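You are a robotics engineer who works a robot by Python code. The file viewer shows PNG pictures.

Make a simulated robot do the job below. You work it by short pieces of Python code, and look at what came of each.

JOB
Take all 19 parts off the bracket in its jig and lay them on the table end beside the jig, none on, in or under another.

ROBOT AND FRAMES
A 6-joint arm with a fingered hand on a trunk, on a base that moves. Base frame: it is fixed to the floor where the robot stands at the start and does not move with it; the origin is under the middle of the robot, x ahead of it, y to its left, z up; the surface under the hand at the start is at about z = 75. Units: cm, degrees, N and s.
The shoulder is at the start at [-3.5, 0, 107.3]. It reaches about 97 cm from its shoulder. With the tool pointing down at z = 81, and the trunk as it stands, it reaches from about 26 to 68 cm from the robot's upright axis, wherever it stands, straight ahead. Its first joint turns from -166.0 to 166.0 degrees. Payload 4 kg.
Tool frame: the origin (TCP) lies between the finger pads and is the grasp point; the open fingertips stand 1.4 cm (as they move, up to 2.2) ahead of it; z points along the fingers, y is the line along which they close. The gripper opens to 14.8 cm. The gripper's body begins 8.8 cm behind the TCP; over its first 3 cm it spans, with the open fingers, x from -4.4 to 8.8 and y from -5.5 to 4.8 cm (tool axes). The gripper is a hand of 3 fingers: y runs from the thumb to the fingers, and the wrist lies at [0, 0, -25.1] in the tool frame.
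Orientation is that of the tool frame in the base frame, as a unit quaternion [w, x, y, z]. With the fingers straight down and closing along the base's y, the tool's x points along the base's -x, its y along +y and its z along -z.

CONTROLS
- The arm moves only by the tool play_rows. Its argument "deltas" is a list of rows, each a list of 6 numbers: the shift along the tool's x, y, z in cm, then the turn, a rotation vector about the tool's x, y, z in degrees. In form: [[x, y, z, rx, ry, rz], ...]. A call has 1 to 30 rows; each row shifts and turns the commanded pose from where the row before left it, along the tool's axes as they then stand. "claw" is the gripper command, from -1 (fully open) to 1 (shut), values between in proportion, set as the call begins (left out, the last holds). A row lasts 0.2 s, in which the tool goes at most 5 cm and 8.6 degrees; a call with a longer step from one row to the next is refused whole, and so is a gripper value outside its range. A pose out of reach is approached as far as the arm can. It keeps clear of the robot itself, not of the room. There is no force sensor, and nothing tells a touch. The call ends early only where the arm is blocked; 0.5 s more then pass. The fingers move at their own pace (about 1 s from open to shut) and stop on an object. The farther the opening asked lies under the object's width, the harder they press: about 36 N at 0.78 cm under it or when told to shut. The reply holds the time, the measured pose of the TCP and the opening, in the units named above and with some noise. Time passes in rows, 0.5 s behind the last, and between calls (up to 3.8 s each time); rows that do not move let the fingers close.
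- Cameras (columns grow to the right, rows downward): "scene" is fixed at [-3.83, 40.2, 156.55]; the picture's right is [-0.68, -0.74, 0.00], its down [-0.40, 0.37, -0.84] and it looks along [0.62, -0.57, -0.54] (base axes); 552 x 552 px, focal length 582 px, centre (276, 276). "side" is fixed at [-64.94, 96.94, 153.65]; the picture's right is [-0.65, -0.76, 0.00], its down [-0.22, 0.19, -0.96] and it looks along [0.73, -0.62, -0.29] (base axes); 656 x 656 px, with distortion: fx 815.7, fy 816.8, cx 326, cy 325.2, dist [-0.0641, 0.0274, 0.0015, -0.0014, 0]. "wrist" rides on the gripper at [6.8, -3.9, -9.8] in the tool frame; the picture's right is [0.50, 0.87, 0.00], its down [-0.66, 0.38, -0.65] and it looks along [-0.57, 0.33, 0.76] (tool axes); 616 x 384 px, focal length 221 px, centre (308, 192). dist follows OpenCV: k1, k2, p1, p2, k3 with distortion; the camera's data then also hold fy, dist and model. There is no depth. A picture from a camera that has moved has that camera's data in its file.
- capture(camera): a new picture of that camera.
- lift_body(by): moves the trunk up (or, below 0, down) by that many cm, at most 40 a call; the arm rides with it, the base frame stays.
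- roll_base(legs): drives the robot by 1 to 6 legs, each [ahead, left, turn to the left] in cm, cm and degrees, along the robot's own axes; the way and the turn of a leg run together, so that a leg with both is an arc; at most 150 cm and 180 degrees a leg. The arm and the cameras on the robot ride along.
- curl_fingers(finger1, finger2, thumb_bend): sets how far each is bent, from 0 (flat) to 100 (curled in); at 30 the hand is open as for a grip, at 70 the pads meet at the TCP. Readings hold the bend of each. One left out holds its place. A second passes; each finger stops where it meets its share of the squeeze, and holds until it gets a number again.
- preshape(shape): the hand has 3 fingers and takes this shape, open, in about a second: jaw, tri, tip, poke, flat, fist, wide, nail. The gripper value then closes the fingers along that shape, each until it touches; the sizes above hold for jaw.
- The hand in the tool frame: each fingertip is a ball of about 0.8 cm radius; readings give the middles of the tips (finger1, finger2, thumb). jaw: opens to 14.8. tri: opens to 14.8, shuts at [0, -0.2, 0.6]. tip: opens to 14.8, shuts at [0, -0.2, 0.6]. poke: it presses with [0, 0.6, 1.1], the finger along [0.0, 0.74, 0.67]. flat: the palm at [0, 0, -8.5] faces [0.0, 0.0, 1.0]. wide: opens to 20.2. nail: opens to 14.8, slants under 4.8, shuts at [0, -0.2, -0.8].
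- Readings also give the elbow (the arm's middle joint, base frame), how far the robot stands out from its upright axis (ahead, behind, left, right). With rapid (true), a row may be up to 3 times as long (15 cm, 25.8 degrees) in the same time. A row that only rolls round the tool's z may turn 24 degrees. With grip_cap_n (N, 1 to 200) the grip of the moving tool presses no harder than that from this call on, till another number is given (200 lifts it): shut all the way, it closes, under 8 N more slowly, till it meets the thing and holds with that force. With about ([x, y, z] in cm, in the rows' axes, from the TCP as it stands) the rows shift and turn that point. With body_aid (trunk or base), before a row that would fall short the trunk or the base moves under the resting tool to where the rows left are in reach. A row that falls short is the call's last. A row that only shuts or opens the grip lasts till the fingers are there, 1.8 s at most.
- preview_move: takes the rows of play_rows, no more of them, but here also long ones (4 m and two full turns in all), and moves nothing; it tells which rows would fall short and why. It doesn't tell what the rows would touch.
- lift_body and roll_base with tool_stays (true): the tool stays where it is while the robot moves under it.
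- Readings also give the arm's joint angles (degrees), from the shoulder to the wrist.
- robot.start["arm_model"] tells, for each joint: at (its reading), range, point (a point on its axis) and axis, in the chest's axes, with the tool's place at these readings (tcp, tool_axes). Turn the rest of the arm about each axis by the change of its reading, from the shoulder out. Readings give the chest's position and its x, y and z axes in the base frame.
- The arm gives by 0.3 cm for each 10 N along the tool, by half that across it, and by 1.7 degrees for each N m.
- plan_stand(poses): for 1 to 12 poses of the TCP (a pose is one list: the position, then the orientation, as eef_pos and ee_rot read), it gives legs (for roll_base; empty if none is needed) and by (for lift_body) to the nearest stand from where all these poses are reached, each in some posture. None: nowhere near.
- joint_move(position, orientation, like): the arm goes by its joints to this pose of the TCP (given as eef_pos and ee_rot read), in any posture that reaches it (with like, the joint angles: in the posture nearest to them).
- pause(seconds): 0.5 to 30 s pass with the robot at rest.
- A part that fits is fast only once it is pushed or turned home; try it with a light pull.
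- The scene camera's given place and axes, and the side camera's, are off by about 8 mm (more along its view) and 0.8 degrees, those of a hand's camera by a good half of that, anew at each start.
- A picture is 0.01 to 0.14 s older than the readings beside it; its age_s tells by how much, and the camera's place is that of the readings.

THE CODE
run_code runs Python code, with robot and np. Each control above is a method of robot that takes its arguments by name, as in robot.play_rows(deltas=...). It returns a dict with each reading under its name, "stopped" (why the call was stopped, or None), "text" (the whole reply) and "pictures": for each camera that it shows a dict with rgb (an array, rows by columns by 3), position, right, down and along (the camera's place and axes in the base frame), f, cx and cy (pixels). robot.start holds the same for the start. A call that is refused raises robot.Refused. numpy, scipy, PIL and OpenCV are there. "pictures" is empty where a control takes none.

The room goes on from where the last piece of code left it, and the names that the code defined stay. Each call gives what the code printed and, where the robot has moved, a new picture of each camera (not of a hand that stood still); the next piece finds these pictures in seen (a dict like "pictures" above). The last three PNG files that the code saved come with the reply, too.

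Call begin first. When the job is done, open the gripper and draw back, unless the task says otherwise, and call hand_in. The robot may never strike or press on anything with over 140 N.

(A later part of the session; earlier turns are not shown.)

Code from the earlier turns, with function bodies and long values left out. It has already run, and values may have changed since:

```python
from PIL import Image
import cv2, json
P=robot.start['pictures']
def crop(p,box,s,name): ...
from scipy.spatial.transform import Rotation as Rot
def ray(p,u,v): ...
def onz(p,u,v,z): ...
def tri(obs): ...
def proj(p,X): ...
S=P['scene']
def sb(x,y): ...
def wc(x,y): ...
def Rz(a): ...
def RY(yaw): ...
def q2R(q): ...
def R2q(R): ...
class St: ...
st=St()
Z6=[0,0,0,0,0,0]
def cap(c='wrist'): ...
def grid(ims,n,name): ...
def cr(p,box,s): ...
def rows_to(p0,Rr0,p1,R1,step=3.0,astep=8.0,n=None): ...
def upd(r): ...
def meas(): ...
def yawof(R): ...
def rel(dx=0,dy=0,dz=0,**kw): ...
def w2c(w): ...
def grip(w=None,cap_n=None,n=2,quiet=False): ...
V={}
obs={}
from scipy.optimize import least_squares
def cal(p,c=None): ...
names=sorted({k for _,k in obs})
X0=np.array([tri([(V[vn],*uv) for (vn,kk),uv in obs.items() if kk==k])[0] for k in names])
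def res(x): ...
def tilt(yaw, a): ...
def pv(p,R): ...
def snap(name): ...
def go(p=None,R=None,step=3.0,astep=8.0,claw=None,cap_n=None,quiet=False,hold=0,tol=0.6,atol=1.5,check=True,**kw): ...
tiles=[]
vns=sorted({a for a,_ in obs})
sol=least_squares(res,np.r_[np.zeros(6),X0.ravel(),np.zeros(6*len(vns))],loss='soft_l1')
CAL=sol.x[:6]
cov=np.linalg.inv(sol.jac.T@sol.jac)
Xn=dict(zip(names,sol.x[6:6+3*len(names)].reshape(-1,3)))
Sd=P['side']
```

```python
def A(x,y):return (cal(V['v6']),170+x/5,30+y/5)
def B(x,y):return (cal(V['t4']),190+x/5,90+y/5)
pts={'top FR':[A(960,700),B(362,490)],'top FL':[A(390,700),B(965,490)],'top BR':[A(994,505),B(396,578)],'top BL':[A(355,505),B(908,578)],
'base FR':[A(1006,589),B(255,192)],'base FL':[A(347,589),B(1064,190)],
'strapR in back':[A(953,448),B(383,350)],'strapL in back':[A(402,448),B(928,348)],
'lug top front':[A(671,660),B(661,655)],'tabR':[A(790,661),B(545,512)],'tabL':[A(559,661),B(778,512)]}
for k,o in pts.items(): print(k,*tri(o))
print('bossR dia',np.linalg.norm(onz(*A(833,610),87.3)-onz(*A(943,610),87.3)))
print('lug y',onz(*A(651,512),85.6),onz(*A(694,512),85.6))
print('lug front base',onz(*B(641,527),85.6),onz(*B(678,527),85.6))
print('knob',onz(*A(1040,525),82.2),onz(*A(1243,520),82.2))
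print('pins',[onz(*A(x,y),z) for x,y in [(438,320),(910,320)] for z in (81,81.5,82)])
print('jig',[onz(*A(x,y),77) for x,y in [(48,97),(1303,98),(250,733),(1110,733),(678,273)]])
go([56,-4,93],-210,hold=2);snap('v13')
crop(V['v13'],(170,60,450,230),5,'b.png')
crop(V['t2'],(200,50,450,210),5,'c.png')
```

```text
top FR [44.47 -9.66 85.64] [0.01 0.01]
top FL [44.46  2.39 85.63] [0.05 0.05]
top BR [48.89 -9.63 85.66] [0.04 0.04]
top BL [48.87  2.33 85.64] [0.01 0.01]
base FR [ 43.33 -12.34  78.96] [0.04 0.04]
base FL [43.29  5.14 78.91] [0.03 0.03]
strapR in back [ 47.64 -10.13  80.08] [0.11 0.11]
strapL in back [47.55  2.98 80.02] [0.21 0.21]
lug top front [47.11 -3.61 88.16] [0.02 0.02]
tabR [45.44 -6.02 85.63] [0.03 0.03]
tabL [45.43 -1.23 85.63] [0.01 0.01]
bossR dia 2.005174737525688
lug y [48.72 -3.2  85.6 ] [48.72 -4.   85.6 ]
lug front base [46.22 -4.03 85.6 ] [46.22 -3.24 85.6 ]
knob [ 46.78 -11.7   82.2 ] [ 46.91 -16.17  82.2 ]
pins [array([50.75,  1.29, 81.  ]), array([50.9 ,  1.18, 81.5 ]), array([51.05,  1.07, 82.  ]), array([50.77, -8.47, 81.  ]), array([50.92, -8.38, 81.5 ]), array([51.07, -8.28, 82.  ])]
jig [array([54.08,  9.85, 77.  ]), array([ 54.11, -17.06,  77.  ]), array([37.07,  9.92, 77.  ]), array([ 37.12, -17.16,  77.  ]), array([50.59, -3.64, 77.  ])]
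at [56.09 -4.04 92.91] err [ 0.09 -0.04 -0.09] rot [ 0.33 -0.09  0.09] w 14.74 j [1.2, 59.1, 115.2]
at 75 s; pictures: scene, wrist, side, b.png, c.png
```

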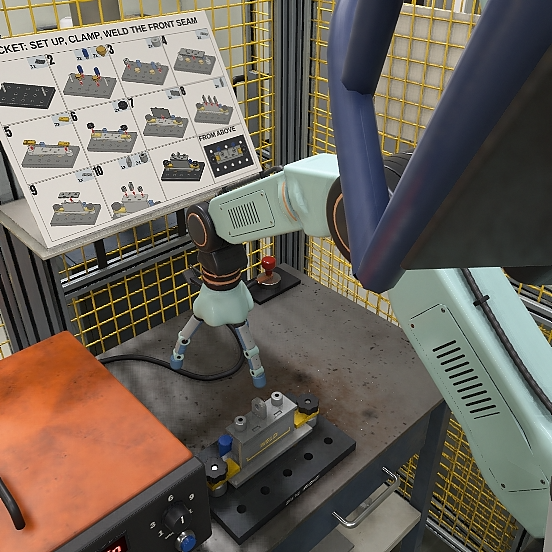

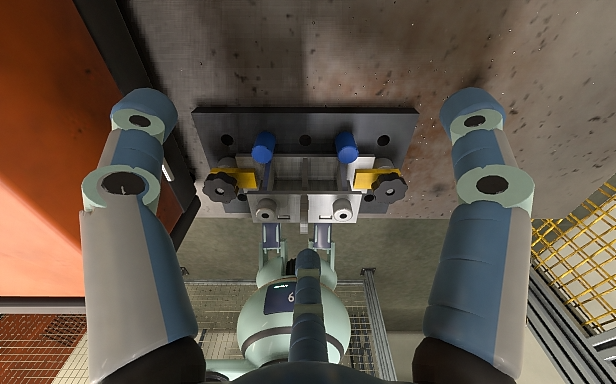

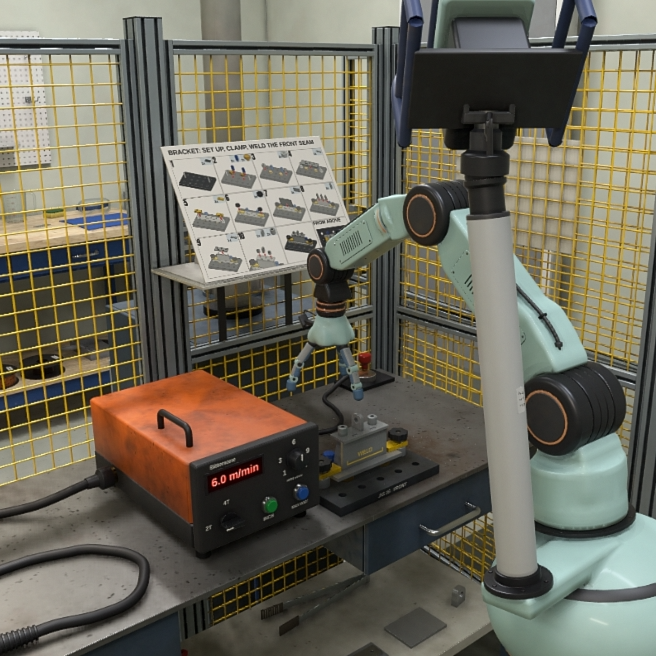

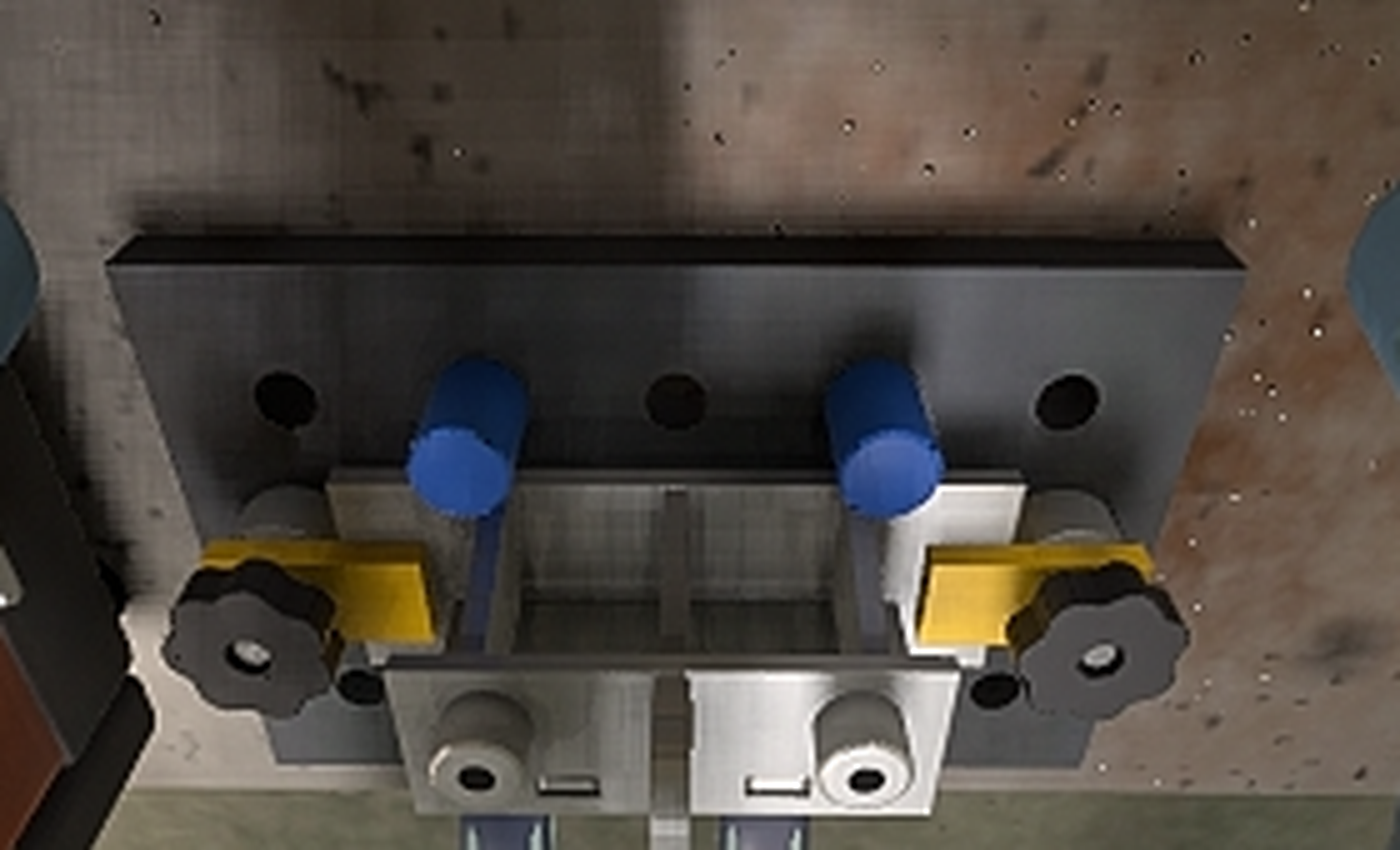

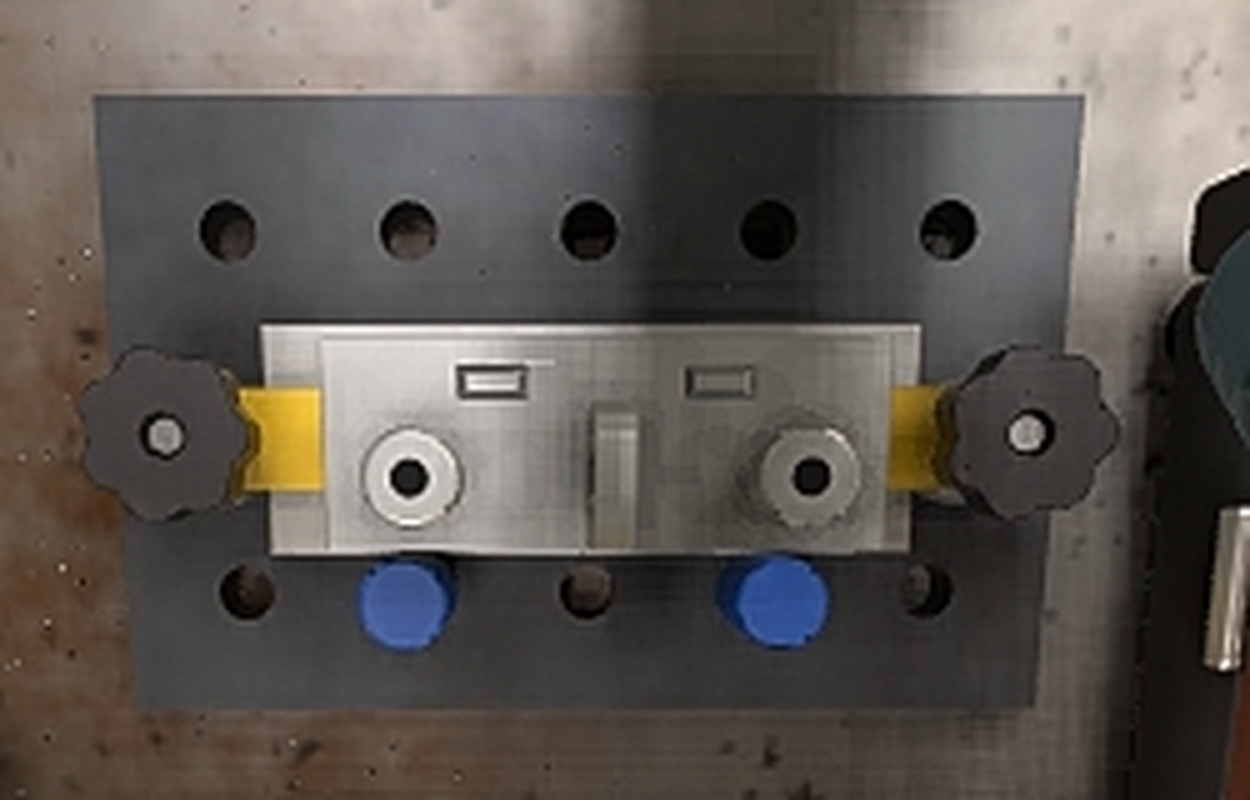

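```python
go([48,-8,100],-150)
go([48,-2,100],-30,hold=2);snap('w1')
go([48,-2,100],50,hold=2);snap('w2')
go([46,-30,98],-30,hold=2);snap('w3')
go([46,-30,98],-120,hold=2);snap('w4')
crop(V['w1'],(0,0,616,384),2,'a.png');crop(V['w2'],(0,0,616,384),2,'b.png')
grid([cr(V[k],(0,0,616,384),2) for k in ['w3','w4']],1,'c.png')
```

```text
at [48.1  -7.92 99.83] err [ 0.1   0.08 -0.17] rot [ 0.42 -0.24  0.02] w 14.74 j [2.4, 59.7, 49.2]
at [47.98 -1.94 99.92] err [-0.02  0.06 -0.08] rot [ 0.    0.   -0.13] w 14.74 j [0.5, 59.4, -62.4]
at [48.   -1.91 99.9 ] err [ 0.    0.09 -0.1 ] rot [-0.06 -0.41  0.16] w 14.74 j [0.5, 59.0, -142.7]
at [ 45.96 -29.95  97.83] err [-0.04  0.05 -0.17] rot [ 0.24 -0.42 -0.13] w 14.74 j [6.3, 62.9, -95.6]
at [ 45.98 -29.98  97.83] err [-0.02  0.02 -0.17] rot [-0.08 -0.31 -0.25] w 14.74 j [6.0, 62.9, -5.2]
at 88 s; pictures: scene, wrist, side, a.png, b.png, c.png
```

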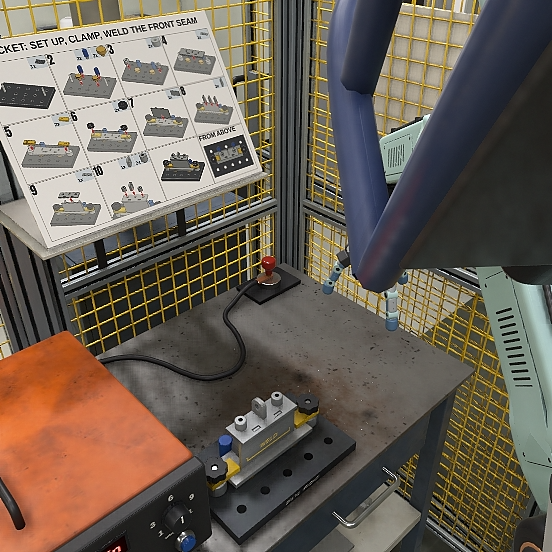

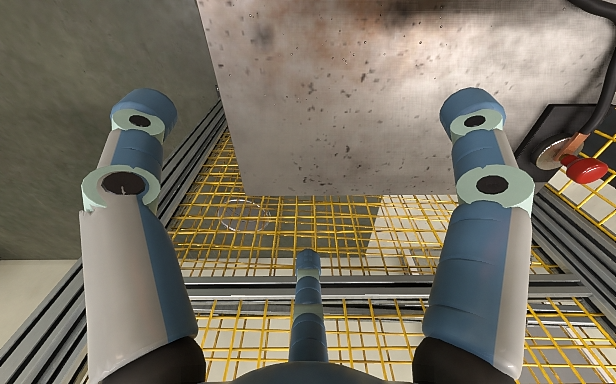

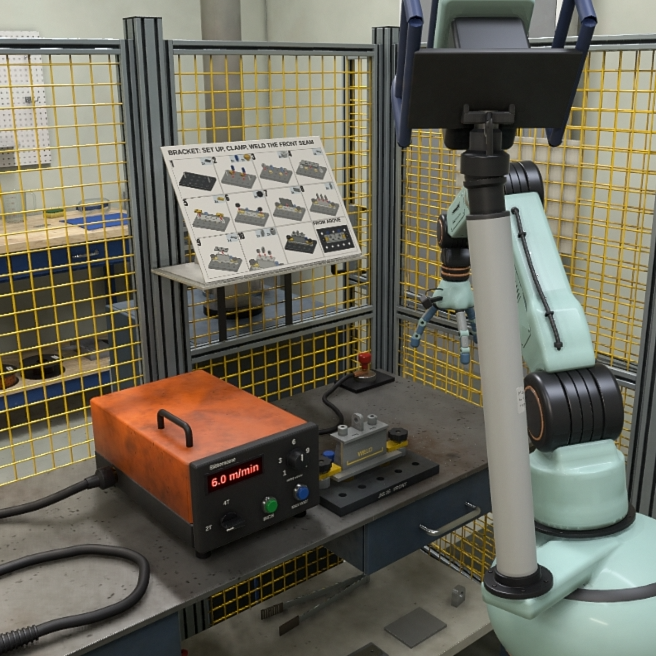

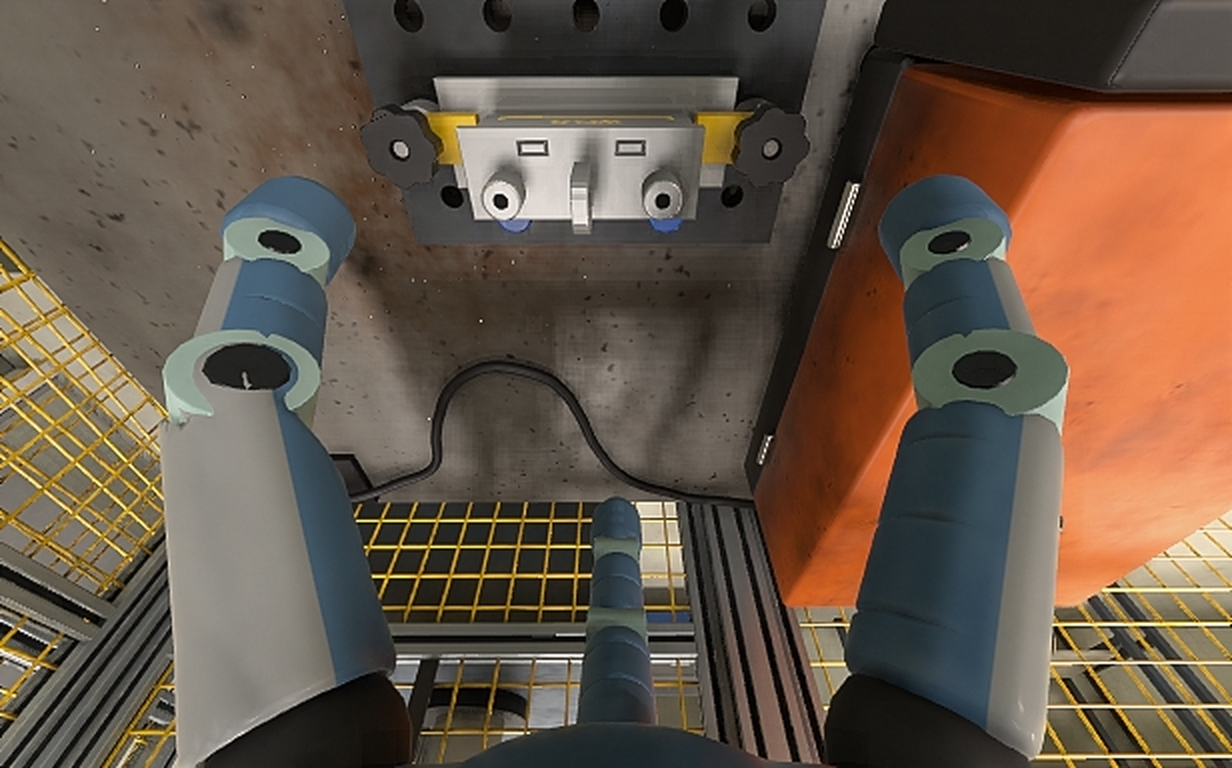

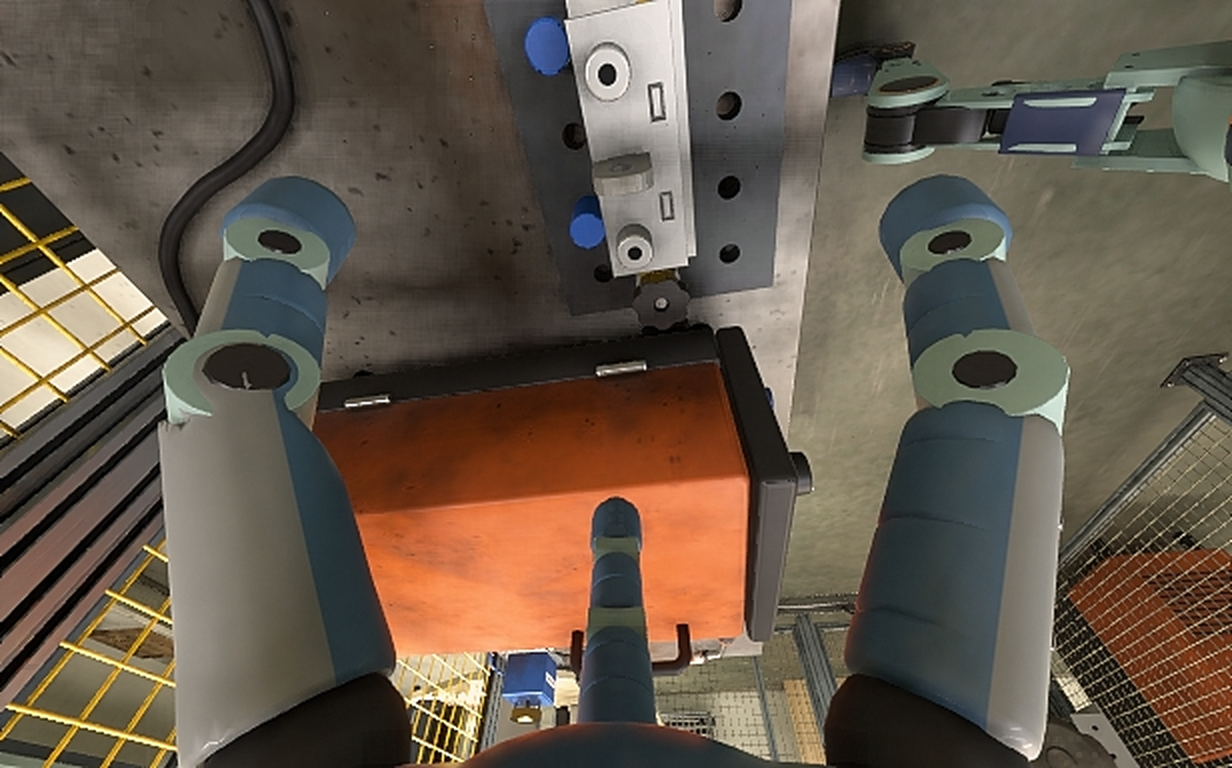

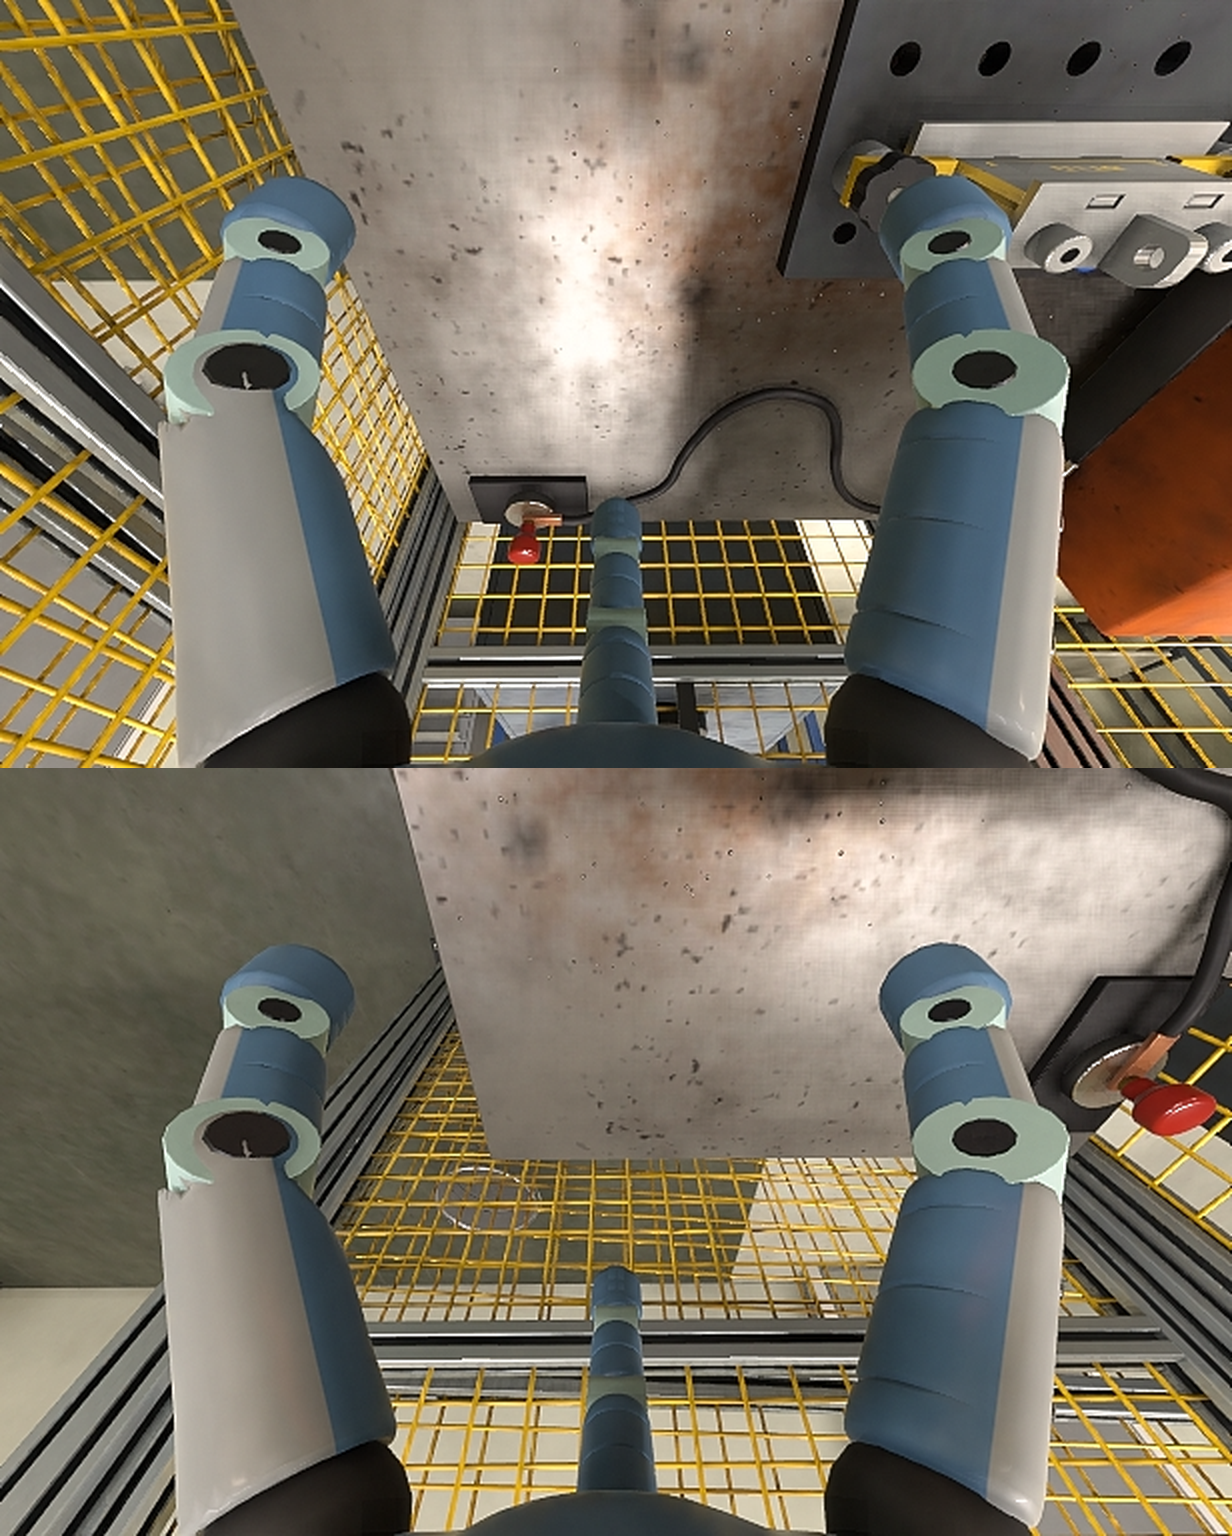

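```python
def O(n,x,y,s=2):return (cal(V[n]),x/s,y/s)
print('hinge front',tri([O('w1',853,183),O('w2',646,366)]),'hinge back',tri([O('w1',835,246),O('w2',597,371)]))
print('hinge2',tri([O('w1',766,448),O('w2',367,402)]))
print('orange front low',tri([O('w1',908,68),O('w2',717,364)]),'orange front top',tri([O('w1',1070,108),O('w2',748,478)]))
print('panel top',tri([O('w1',1112,85),O('w2',762,482)]))
print('table corner',onz(*O('w4',490,1160-768),75),onz(*O('w4',395,0),75),onz(*O('w3',230,0),75),onz(*O('w3',457,520),75))
print('cable',[onz(*O('w3',x,y),75.5) for x,y in [(780,396),(700,440),(660,490),(835,440)]])
print('clamp',onz(*O('w3',470,477),76),onz(*O('w3',585,477),76))
print('fence rail',tri([O('w3',100,440),O('w4',620,1325-768)]))
for x,y in [(40,-45),(50,-45),(60,-45),(64,-25),(60,-35),(55,-48)]:
    print(x,y,robot.preview_move(deltas=rows_to(st.p,st.R,np.array([x,y,76.5]),RY(-120),5))['text'][:150])
```

```text
hinge front (array([48.07, 12.06, 82.47]), array([0.11, 0.11])) hinge back (array([52.21, 12.56, 81.75]), array([0.03, 0.03]))
hinge2 (array([72.66, 12.52, 81.81]), array([0.12, 0.12]))
orange front low (array([42.51, 12.98, 82.28]), array([0.07, 0.07])) orange front top (array([42.5 , 12.57, 93.58]), array([0.16, 0.16]))
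panel top (array([41.76, 13.22, 93.66]), array([0., 0.]))
table corner [ 33.35 -51.35  75.  ] [ 33.6  -21.83  75.  ] [ 37.92 -51.54  75.  ] [ 90.88 -51.49  75.  ]
cable [array([ 67.75, -13.7 ,  75.5 ]), array([ 74.29, -20.86,  75.5 ]), array([ 83.51, -24.64,  75.5 ]), array([74.37, -6.05, 75.5 ])]
clamp [ 80.08 -47.14  76.  ] [ 80.16 -33.69  76.  ]
fence rail (array([ 46.14, -42.7 ,  98.66]), array([1.6, 1.6]))
40 -45 every row is in reach
fingertips at the last pose, as now bent (base frame): [[47.1, -40.8, 75.7], [39.9, -53.1, 75.7], [32.9, -40.8, 75.7]]
50 -45 every row is in reach
fingertips at the last pose, as now bent (base frame): [[57.1, -40.8, 75.8], [50.0, -53.1, 75.7], [42.9, -40.8, 75.7]]
60 -45 would fall short: row 5, 6 (row 5: the arm is stretched; short by 2.8 cm and 0.0 degrees; no clear posture reaches the last pose from here; it does wi
64 -25 every row is in reach
fingertips at the last pose, as now bent (base frame): [[71.1, -20.8, 75.9], [64.0, -33.1, 75.8], [56.9, -20.8, 75.8]]
60 -35 every row is in reach
fingertips at the last pose, as now bent (base frame): [[67.1, -30.9, 75.8], [60.0, -43.2, 75.8], [52.9, -30.8, 75.8]]
55 -48 would fall short: row 6 (row 6: the arm is stretched; short by 5.0 cm and 0.0 degrees; no clear posture reaches the last pose from here; it does with
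at 88 s; pictures: scene, wrist, side
```

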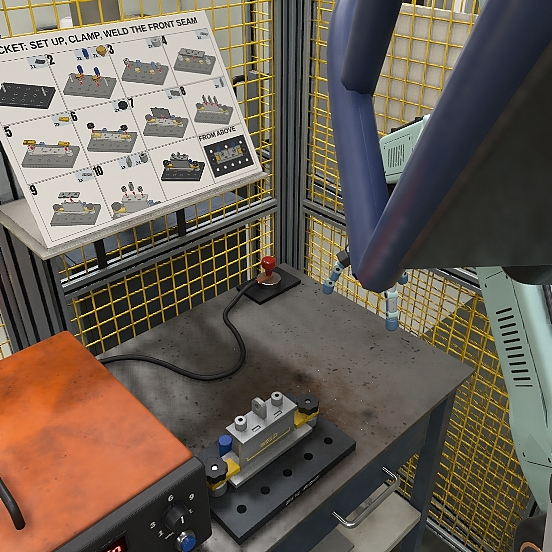

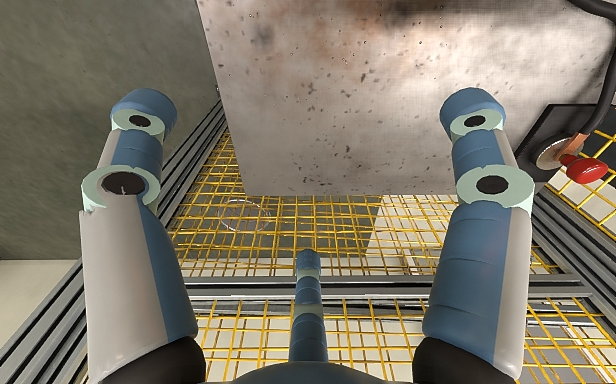

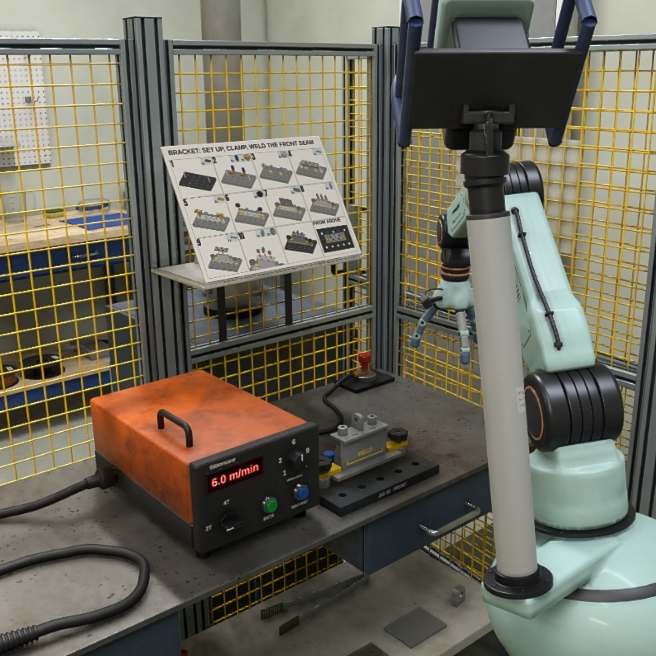

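```python
def trim(th=0.07,ath=0.25,n=2):
    for i in range(n):
        mp,mR=meas(); e=mp-st.p; er=np.degrees(Rot.from_matrix(mR@st.R.T).as_rotvec())
        if np.linalg.norm(e)<th and np.linalg.norm(er)<ath: break
        assert np.linalg.norm(e)<0.6 and np.linalg.norm(er)<1.5
        upd(robot.play_rows(deltas=[[float(x) for x in np.r_[-st.R.T@e*0.8,-st.R.T@er*0.8]],Z6]))
    mp,mR=meas(); print('trim',mp-st.p,np.degrees(Rot.from_matrix(mR@st.R.T).as_rotvec()))
def zoom(name='z',box=(208,70,408,250),s=4,pts=None,out=None):
    p=snap(name); im=cr(p,box,s).copy()
    if pts is not None:
        for u,v in proj(cal(p),np.array(pts,float)): cv2.drawMarker(im,(int((u-box[0])*s),int((v-box[1])*s)),(255,0,0),0,10,1)
    if out: Image.fromarray(im).save(out)
    return im
def tips():
    mp,mR=meas(); return mp+np.array(st.r['fingertips'])@mR.T
grip(3.6,n=5)
go([47.36,-7.65,97],0)
go([47.36,-7.65,90]);trim()
a=zoom(pts=[[47.36,-7.65,87.3]])
go([47.36,-7.65,87.25],step=1);trim()
b=zoom(pts=[[47.36,-7.65,87.3]]+list(tips()))
grid([a,b],2,'a.png')
```

```text
grip 3.61 [[2.12, 1.34, 0.45], [-2.24, 1.29, 0.63], [-0.03, -2.56, 0.63]] [45.98, -29.98, 97.83]
at [47.37 -7.61 96.86] err [ 0.01  0.04 -0.14] rot [0.   0.11 0.11] w 3.61 j [1.9, 55.2, -100.2]
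at [47.2  -7.68 89.98] err [-0.16 -0.03 -0.02] rot [0.34 0.11 0.  ] w 3.61 j [2.3, 46.0, -100.4]
trim [ 0.04  0.04 -0.03] [-0.23 -0.23 -0.11]
at [47.46 -7.59 87.3 ] err [0.1  0.06 0.05] rot [0.   0.11 0.  ] w 3.61 j [2.3, 42.8, -100.4]
trim [-0.08 -0.03 -0.1 ] [0.   0.11 0.  ]
at 99 s; pictures: scene, wrist, side, a.png
```

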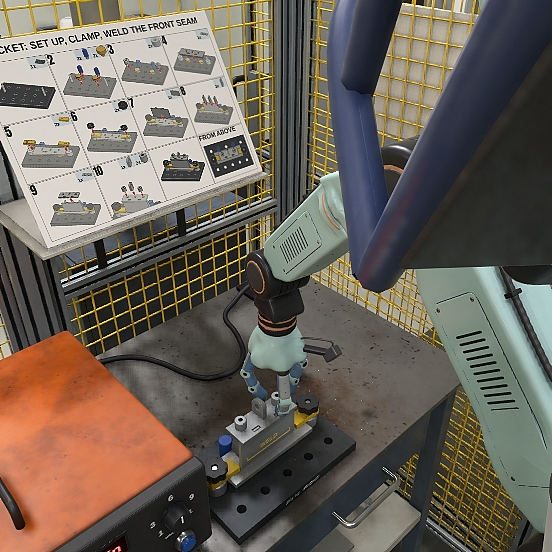

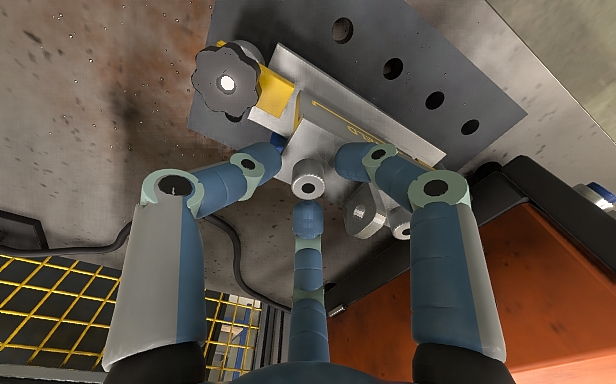

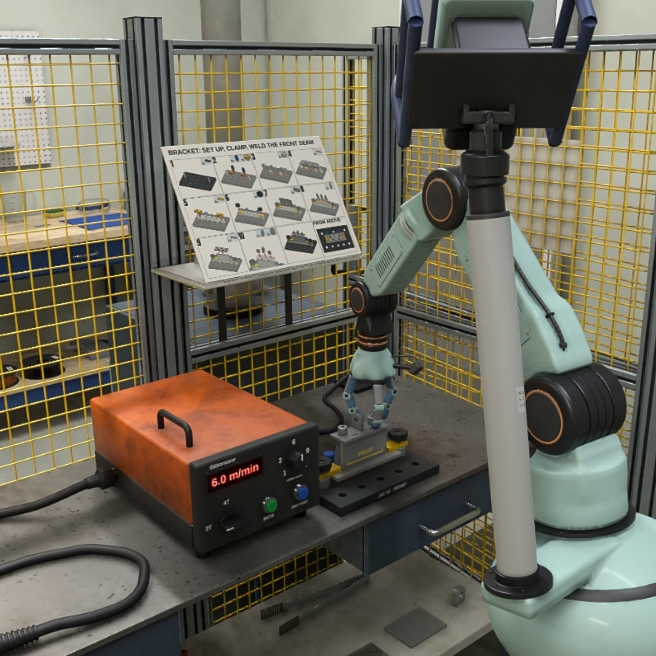

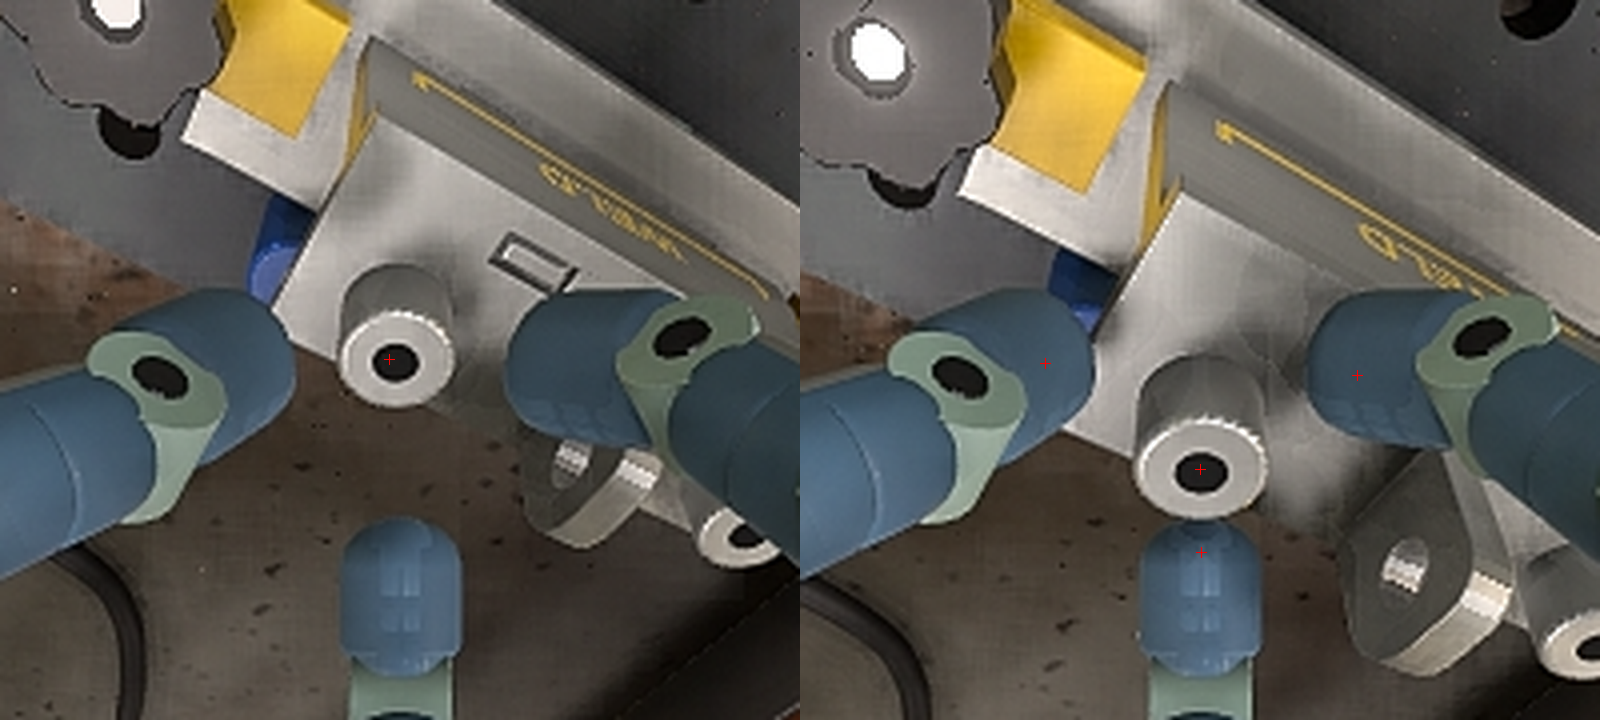

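```python
grip(None,cap_n=10,n=5)
a=zoom()
rel(dz=0.6,step=0.3); b=zoom()
rel(dz=2.4,step=0.6); c=zoom()
print(st.r['fingertips'])
grid([a,b,c,cr(cap('side'),(330,370,420,451),8.88)],2,'a.png')
```

```text
grip 1.52 [[1.39, 0.75, 0.64], [-1.32, 0.8, 0.58], [-0.09, -1.61, 0.58]] [47.29, -7.67, 87.13]
at [47.39 -7.69 87.82] err [ 0.03 -0.04 -0.03] rot [0.   0.11 0.  ] w 1.52 j [2.3, 43.5, -100.4]
at [47.37 -7.7  90.33] err [ 0.01 -0.05  0.08] rot [0. 0. 0.] w 1.52 j [2.2, 46.4, -100.4]
[[1.39, 0.75, 0.64], [-1.32, 0.8, 0.58], [-0.09, -1.61, 0.58]]
at 103 s; pictures: scene, wrist, side, a.png
```

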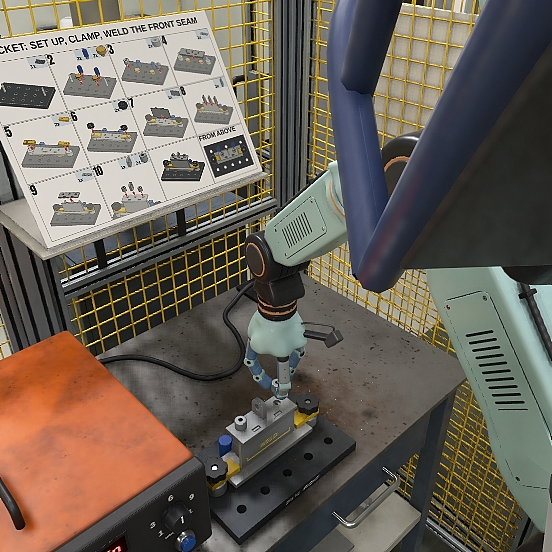

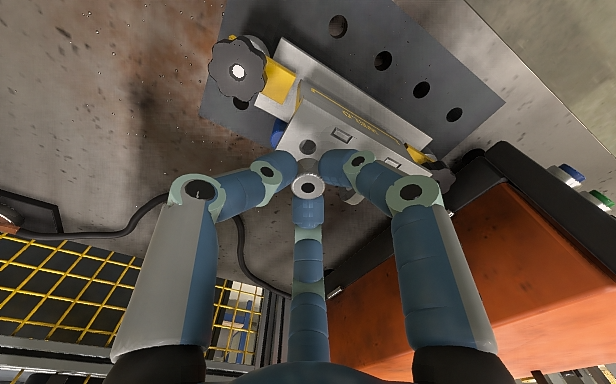

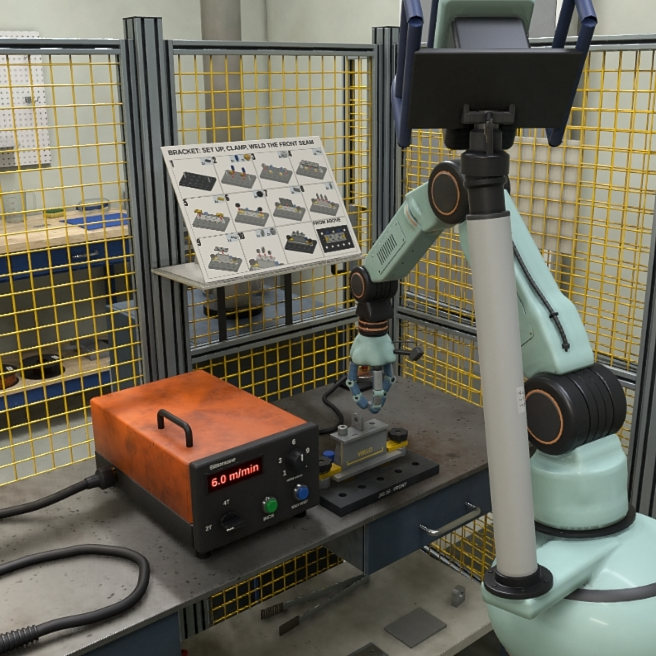

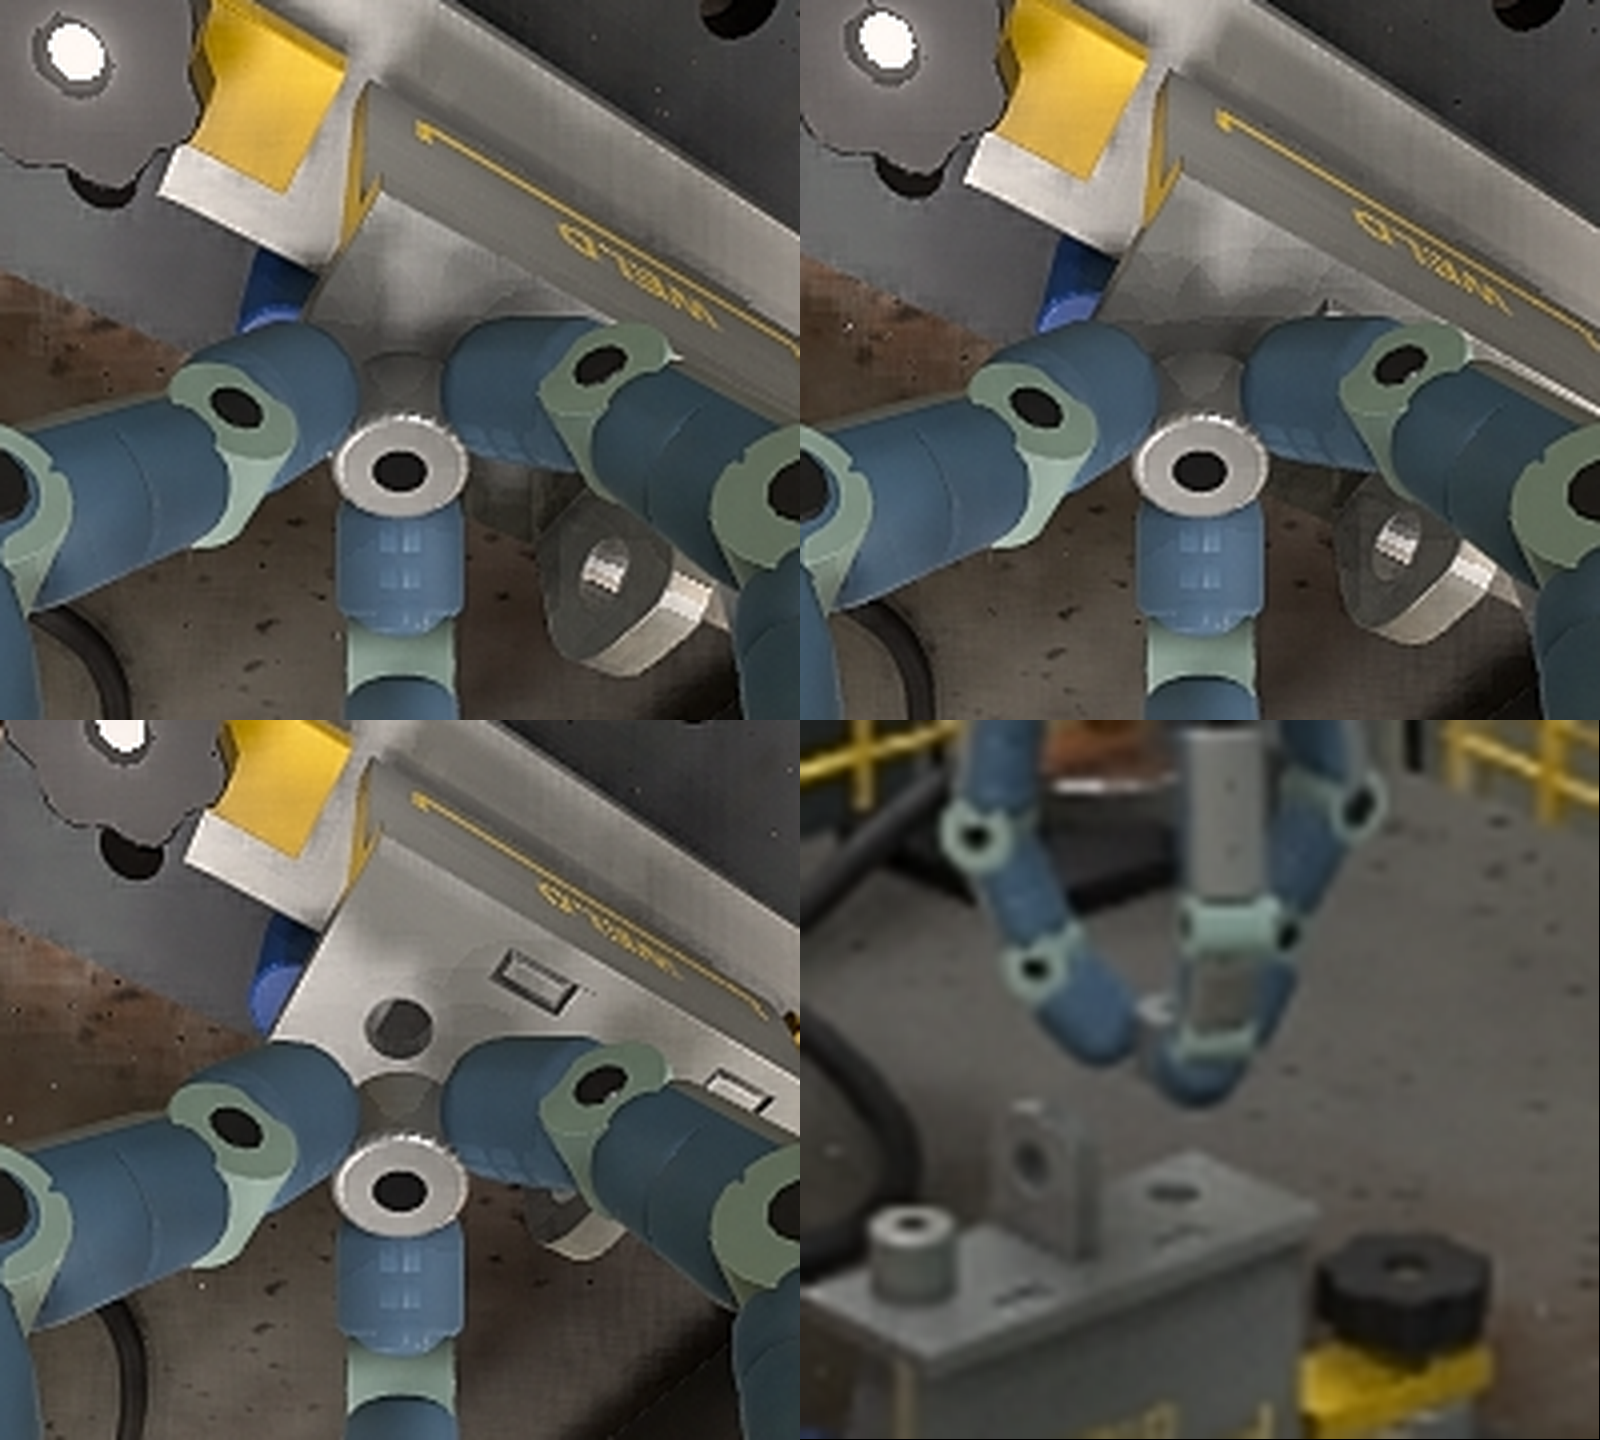

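```python
def onx(p,u,v,x):
    o,d=ray(p,u,v); return o+d*(x-o[0])/d[0]
def ony(p,u,v,y):
    o,d=ray(p,u,v); return o+d*(y-o[1])/d[1]
c13=cal(V['v13'])
t=onz(c13,170+107/5,60+264/5,77);print(t,onx(c13,170+135/5,60+237/5,t[0]))
go([47.36,-7.65,93]);go([47,-22.5,93]);go([47,-22.5,80]);trim()
a=zoom()
ims=[]
for z in [77.5,77.2,77.05,76.9]:
    go([47,-22.5,z],step=0.6,hold=1); ims.append(zoom(box=(258,130,358,220),s=5))
    print(st.r['fingertips'])
grid(ims+[cr(cap('scene'),(320,370,370,415),10)],3,'a.png')
```

```text
[54.06  9.89 77.  ] [54.06  9.9  75.25]
at [47.45 -7.56 92.94] err [ 0.09  0.09 -0.06] rot [ 0.11 -0.11  0.  ] w 1.51 j [2.1, 49.9, -100.2]
at [ 46.97 -22.41  92.89] err [-0.03  0.09 -0.11] rot [0.23 0.   0.  ] w 1.51 j [5.3, 54.1, -117.9]
at [ 47.15 -22.44  79.94] err [ 0.15  0.06 -0.06] rot [0.11 0.   0.  ] w 1.52 j [6.4, 39.7, -118.8]
trim [-0.03  0.07  0.09] [0.11 0.   0.  ]
at [ 46.94 -22.58  77.64] err [-0.06 -0.08  0.14] rot [0.11 0.   0.  ] w 1.56 j [6.7, 37.1, -119.0]
[[1.33, 0.75, 0.61], [-1.39, 0.72, 0.66], [-0.09, -1.61, 0.58]]
at [ 47.09 -22.51  77.28] err [ 0.09 -0.01  0.08] rot [0.11 0.   0.  ] w 1.56 j [6.7, 36.8, -119.0]
[[1.33, 0.75, 0.61], [-1.39, 0.72, 0.66], [-0.09, -1.61, 0.58]]
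at [ 47.02 -22.47  77.05] err [0.02 0.03 0.  ] rot [0.11 0.   0.  ] w 1.56 j [6.8, 36.7, -119.1]
[[1.33, 0.75, 0.61], [-1.39, 0.72, 0.66], [-0.09, -1.61, 0.58]]
at [ 47.02 -22.47  77.03] err [0.02 0.03 0.13] rot [ 0.11 -0.11  0.  ] w 1.56 j [6.8, 36.6, -119.0]
[[1.33, 0.75, 0.61], [-1.28, 0.74, 0.58], [-0.09, -1.61, 0.58]]
at 110 s; pictures: scene, wrist, side, a.png
```

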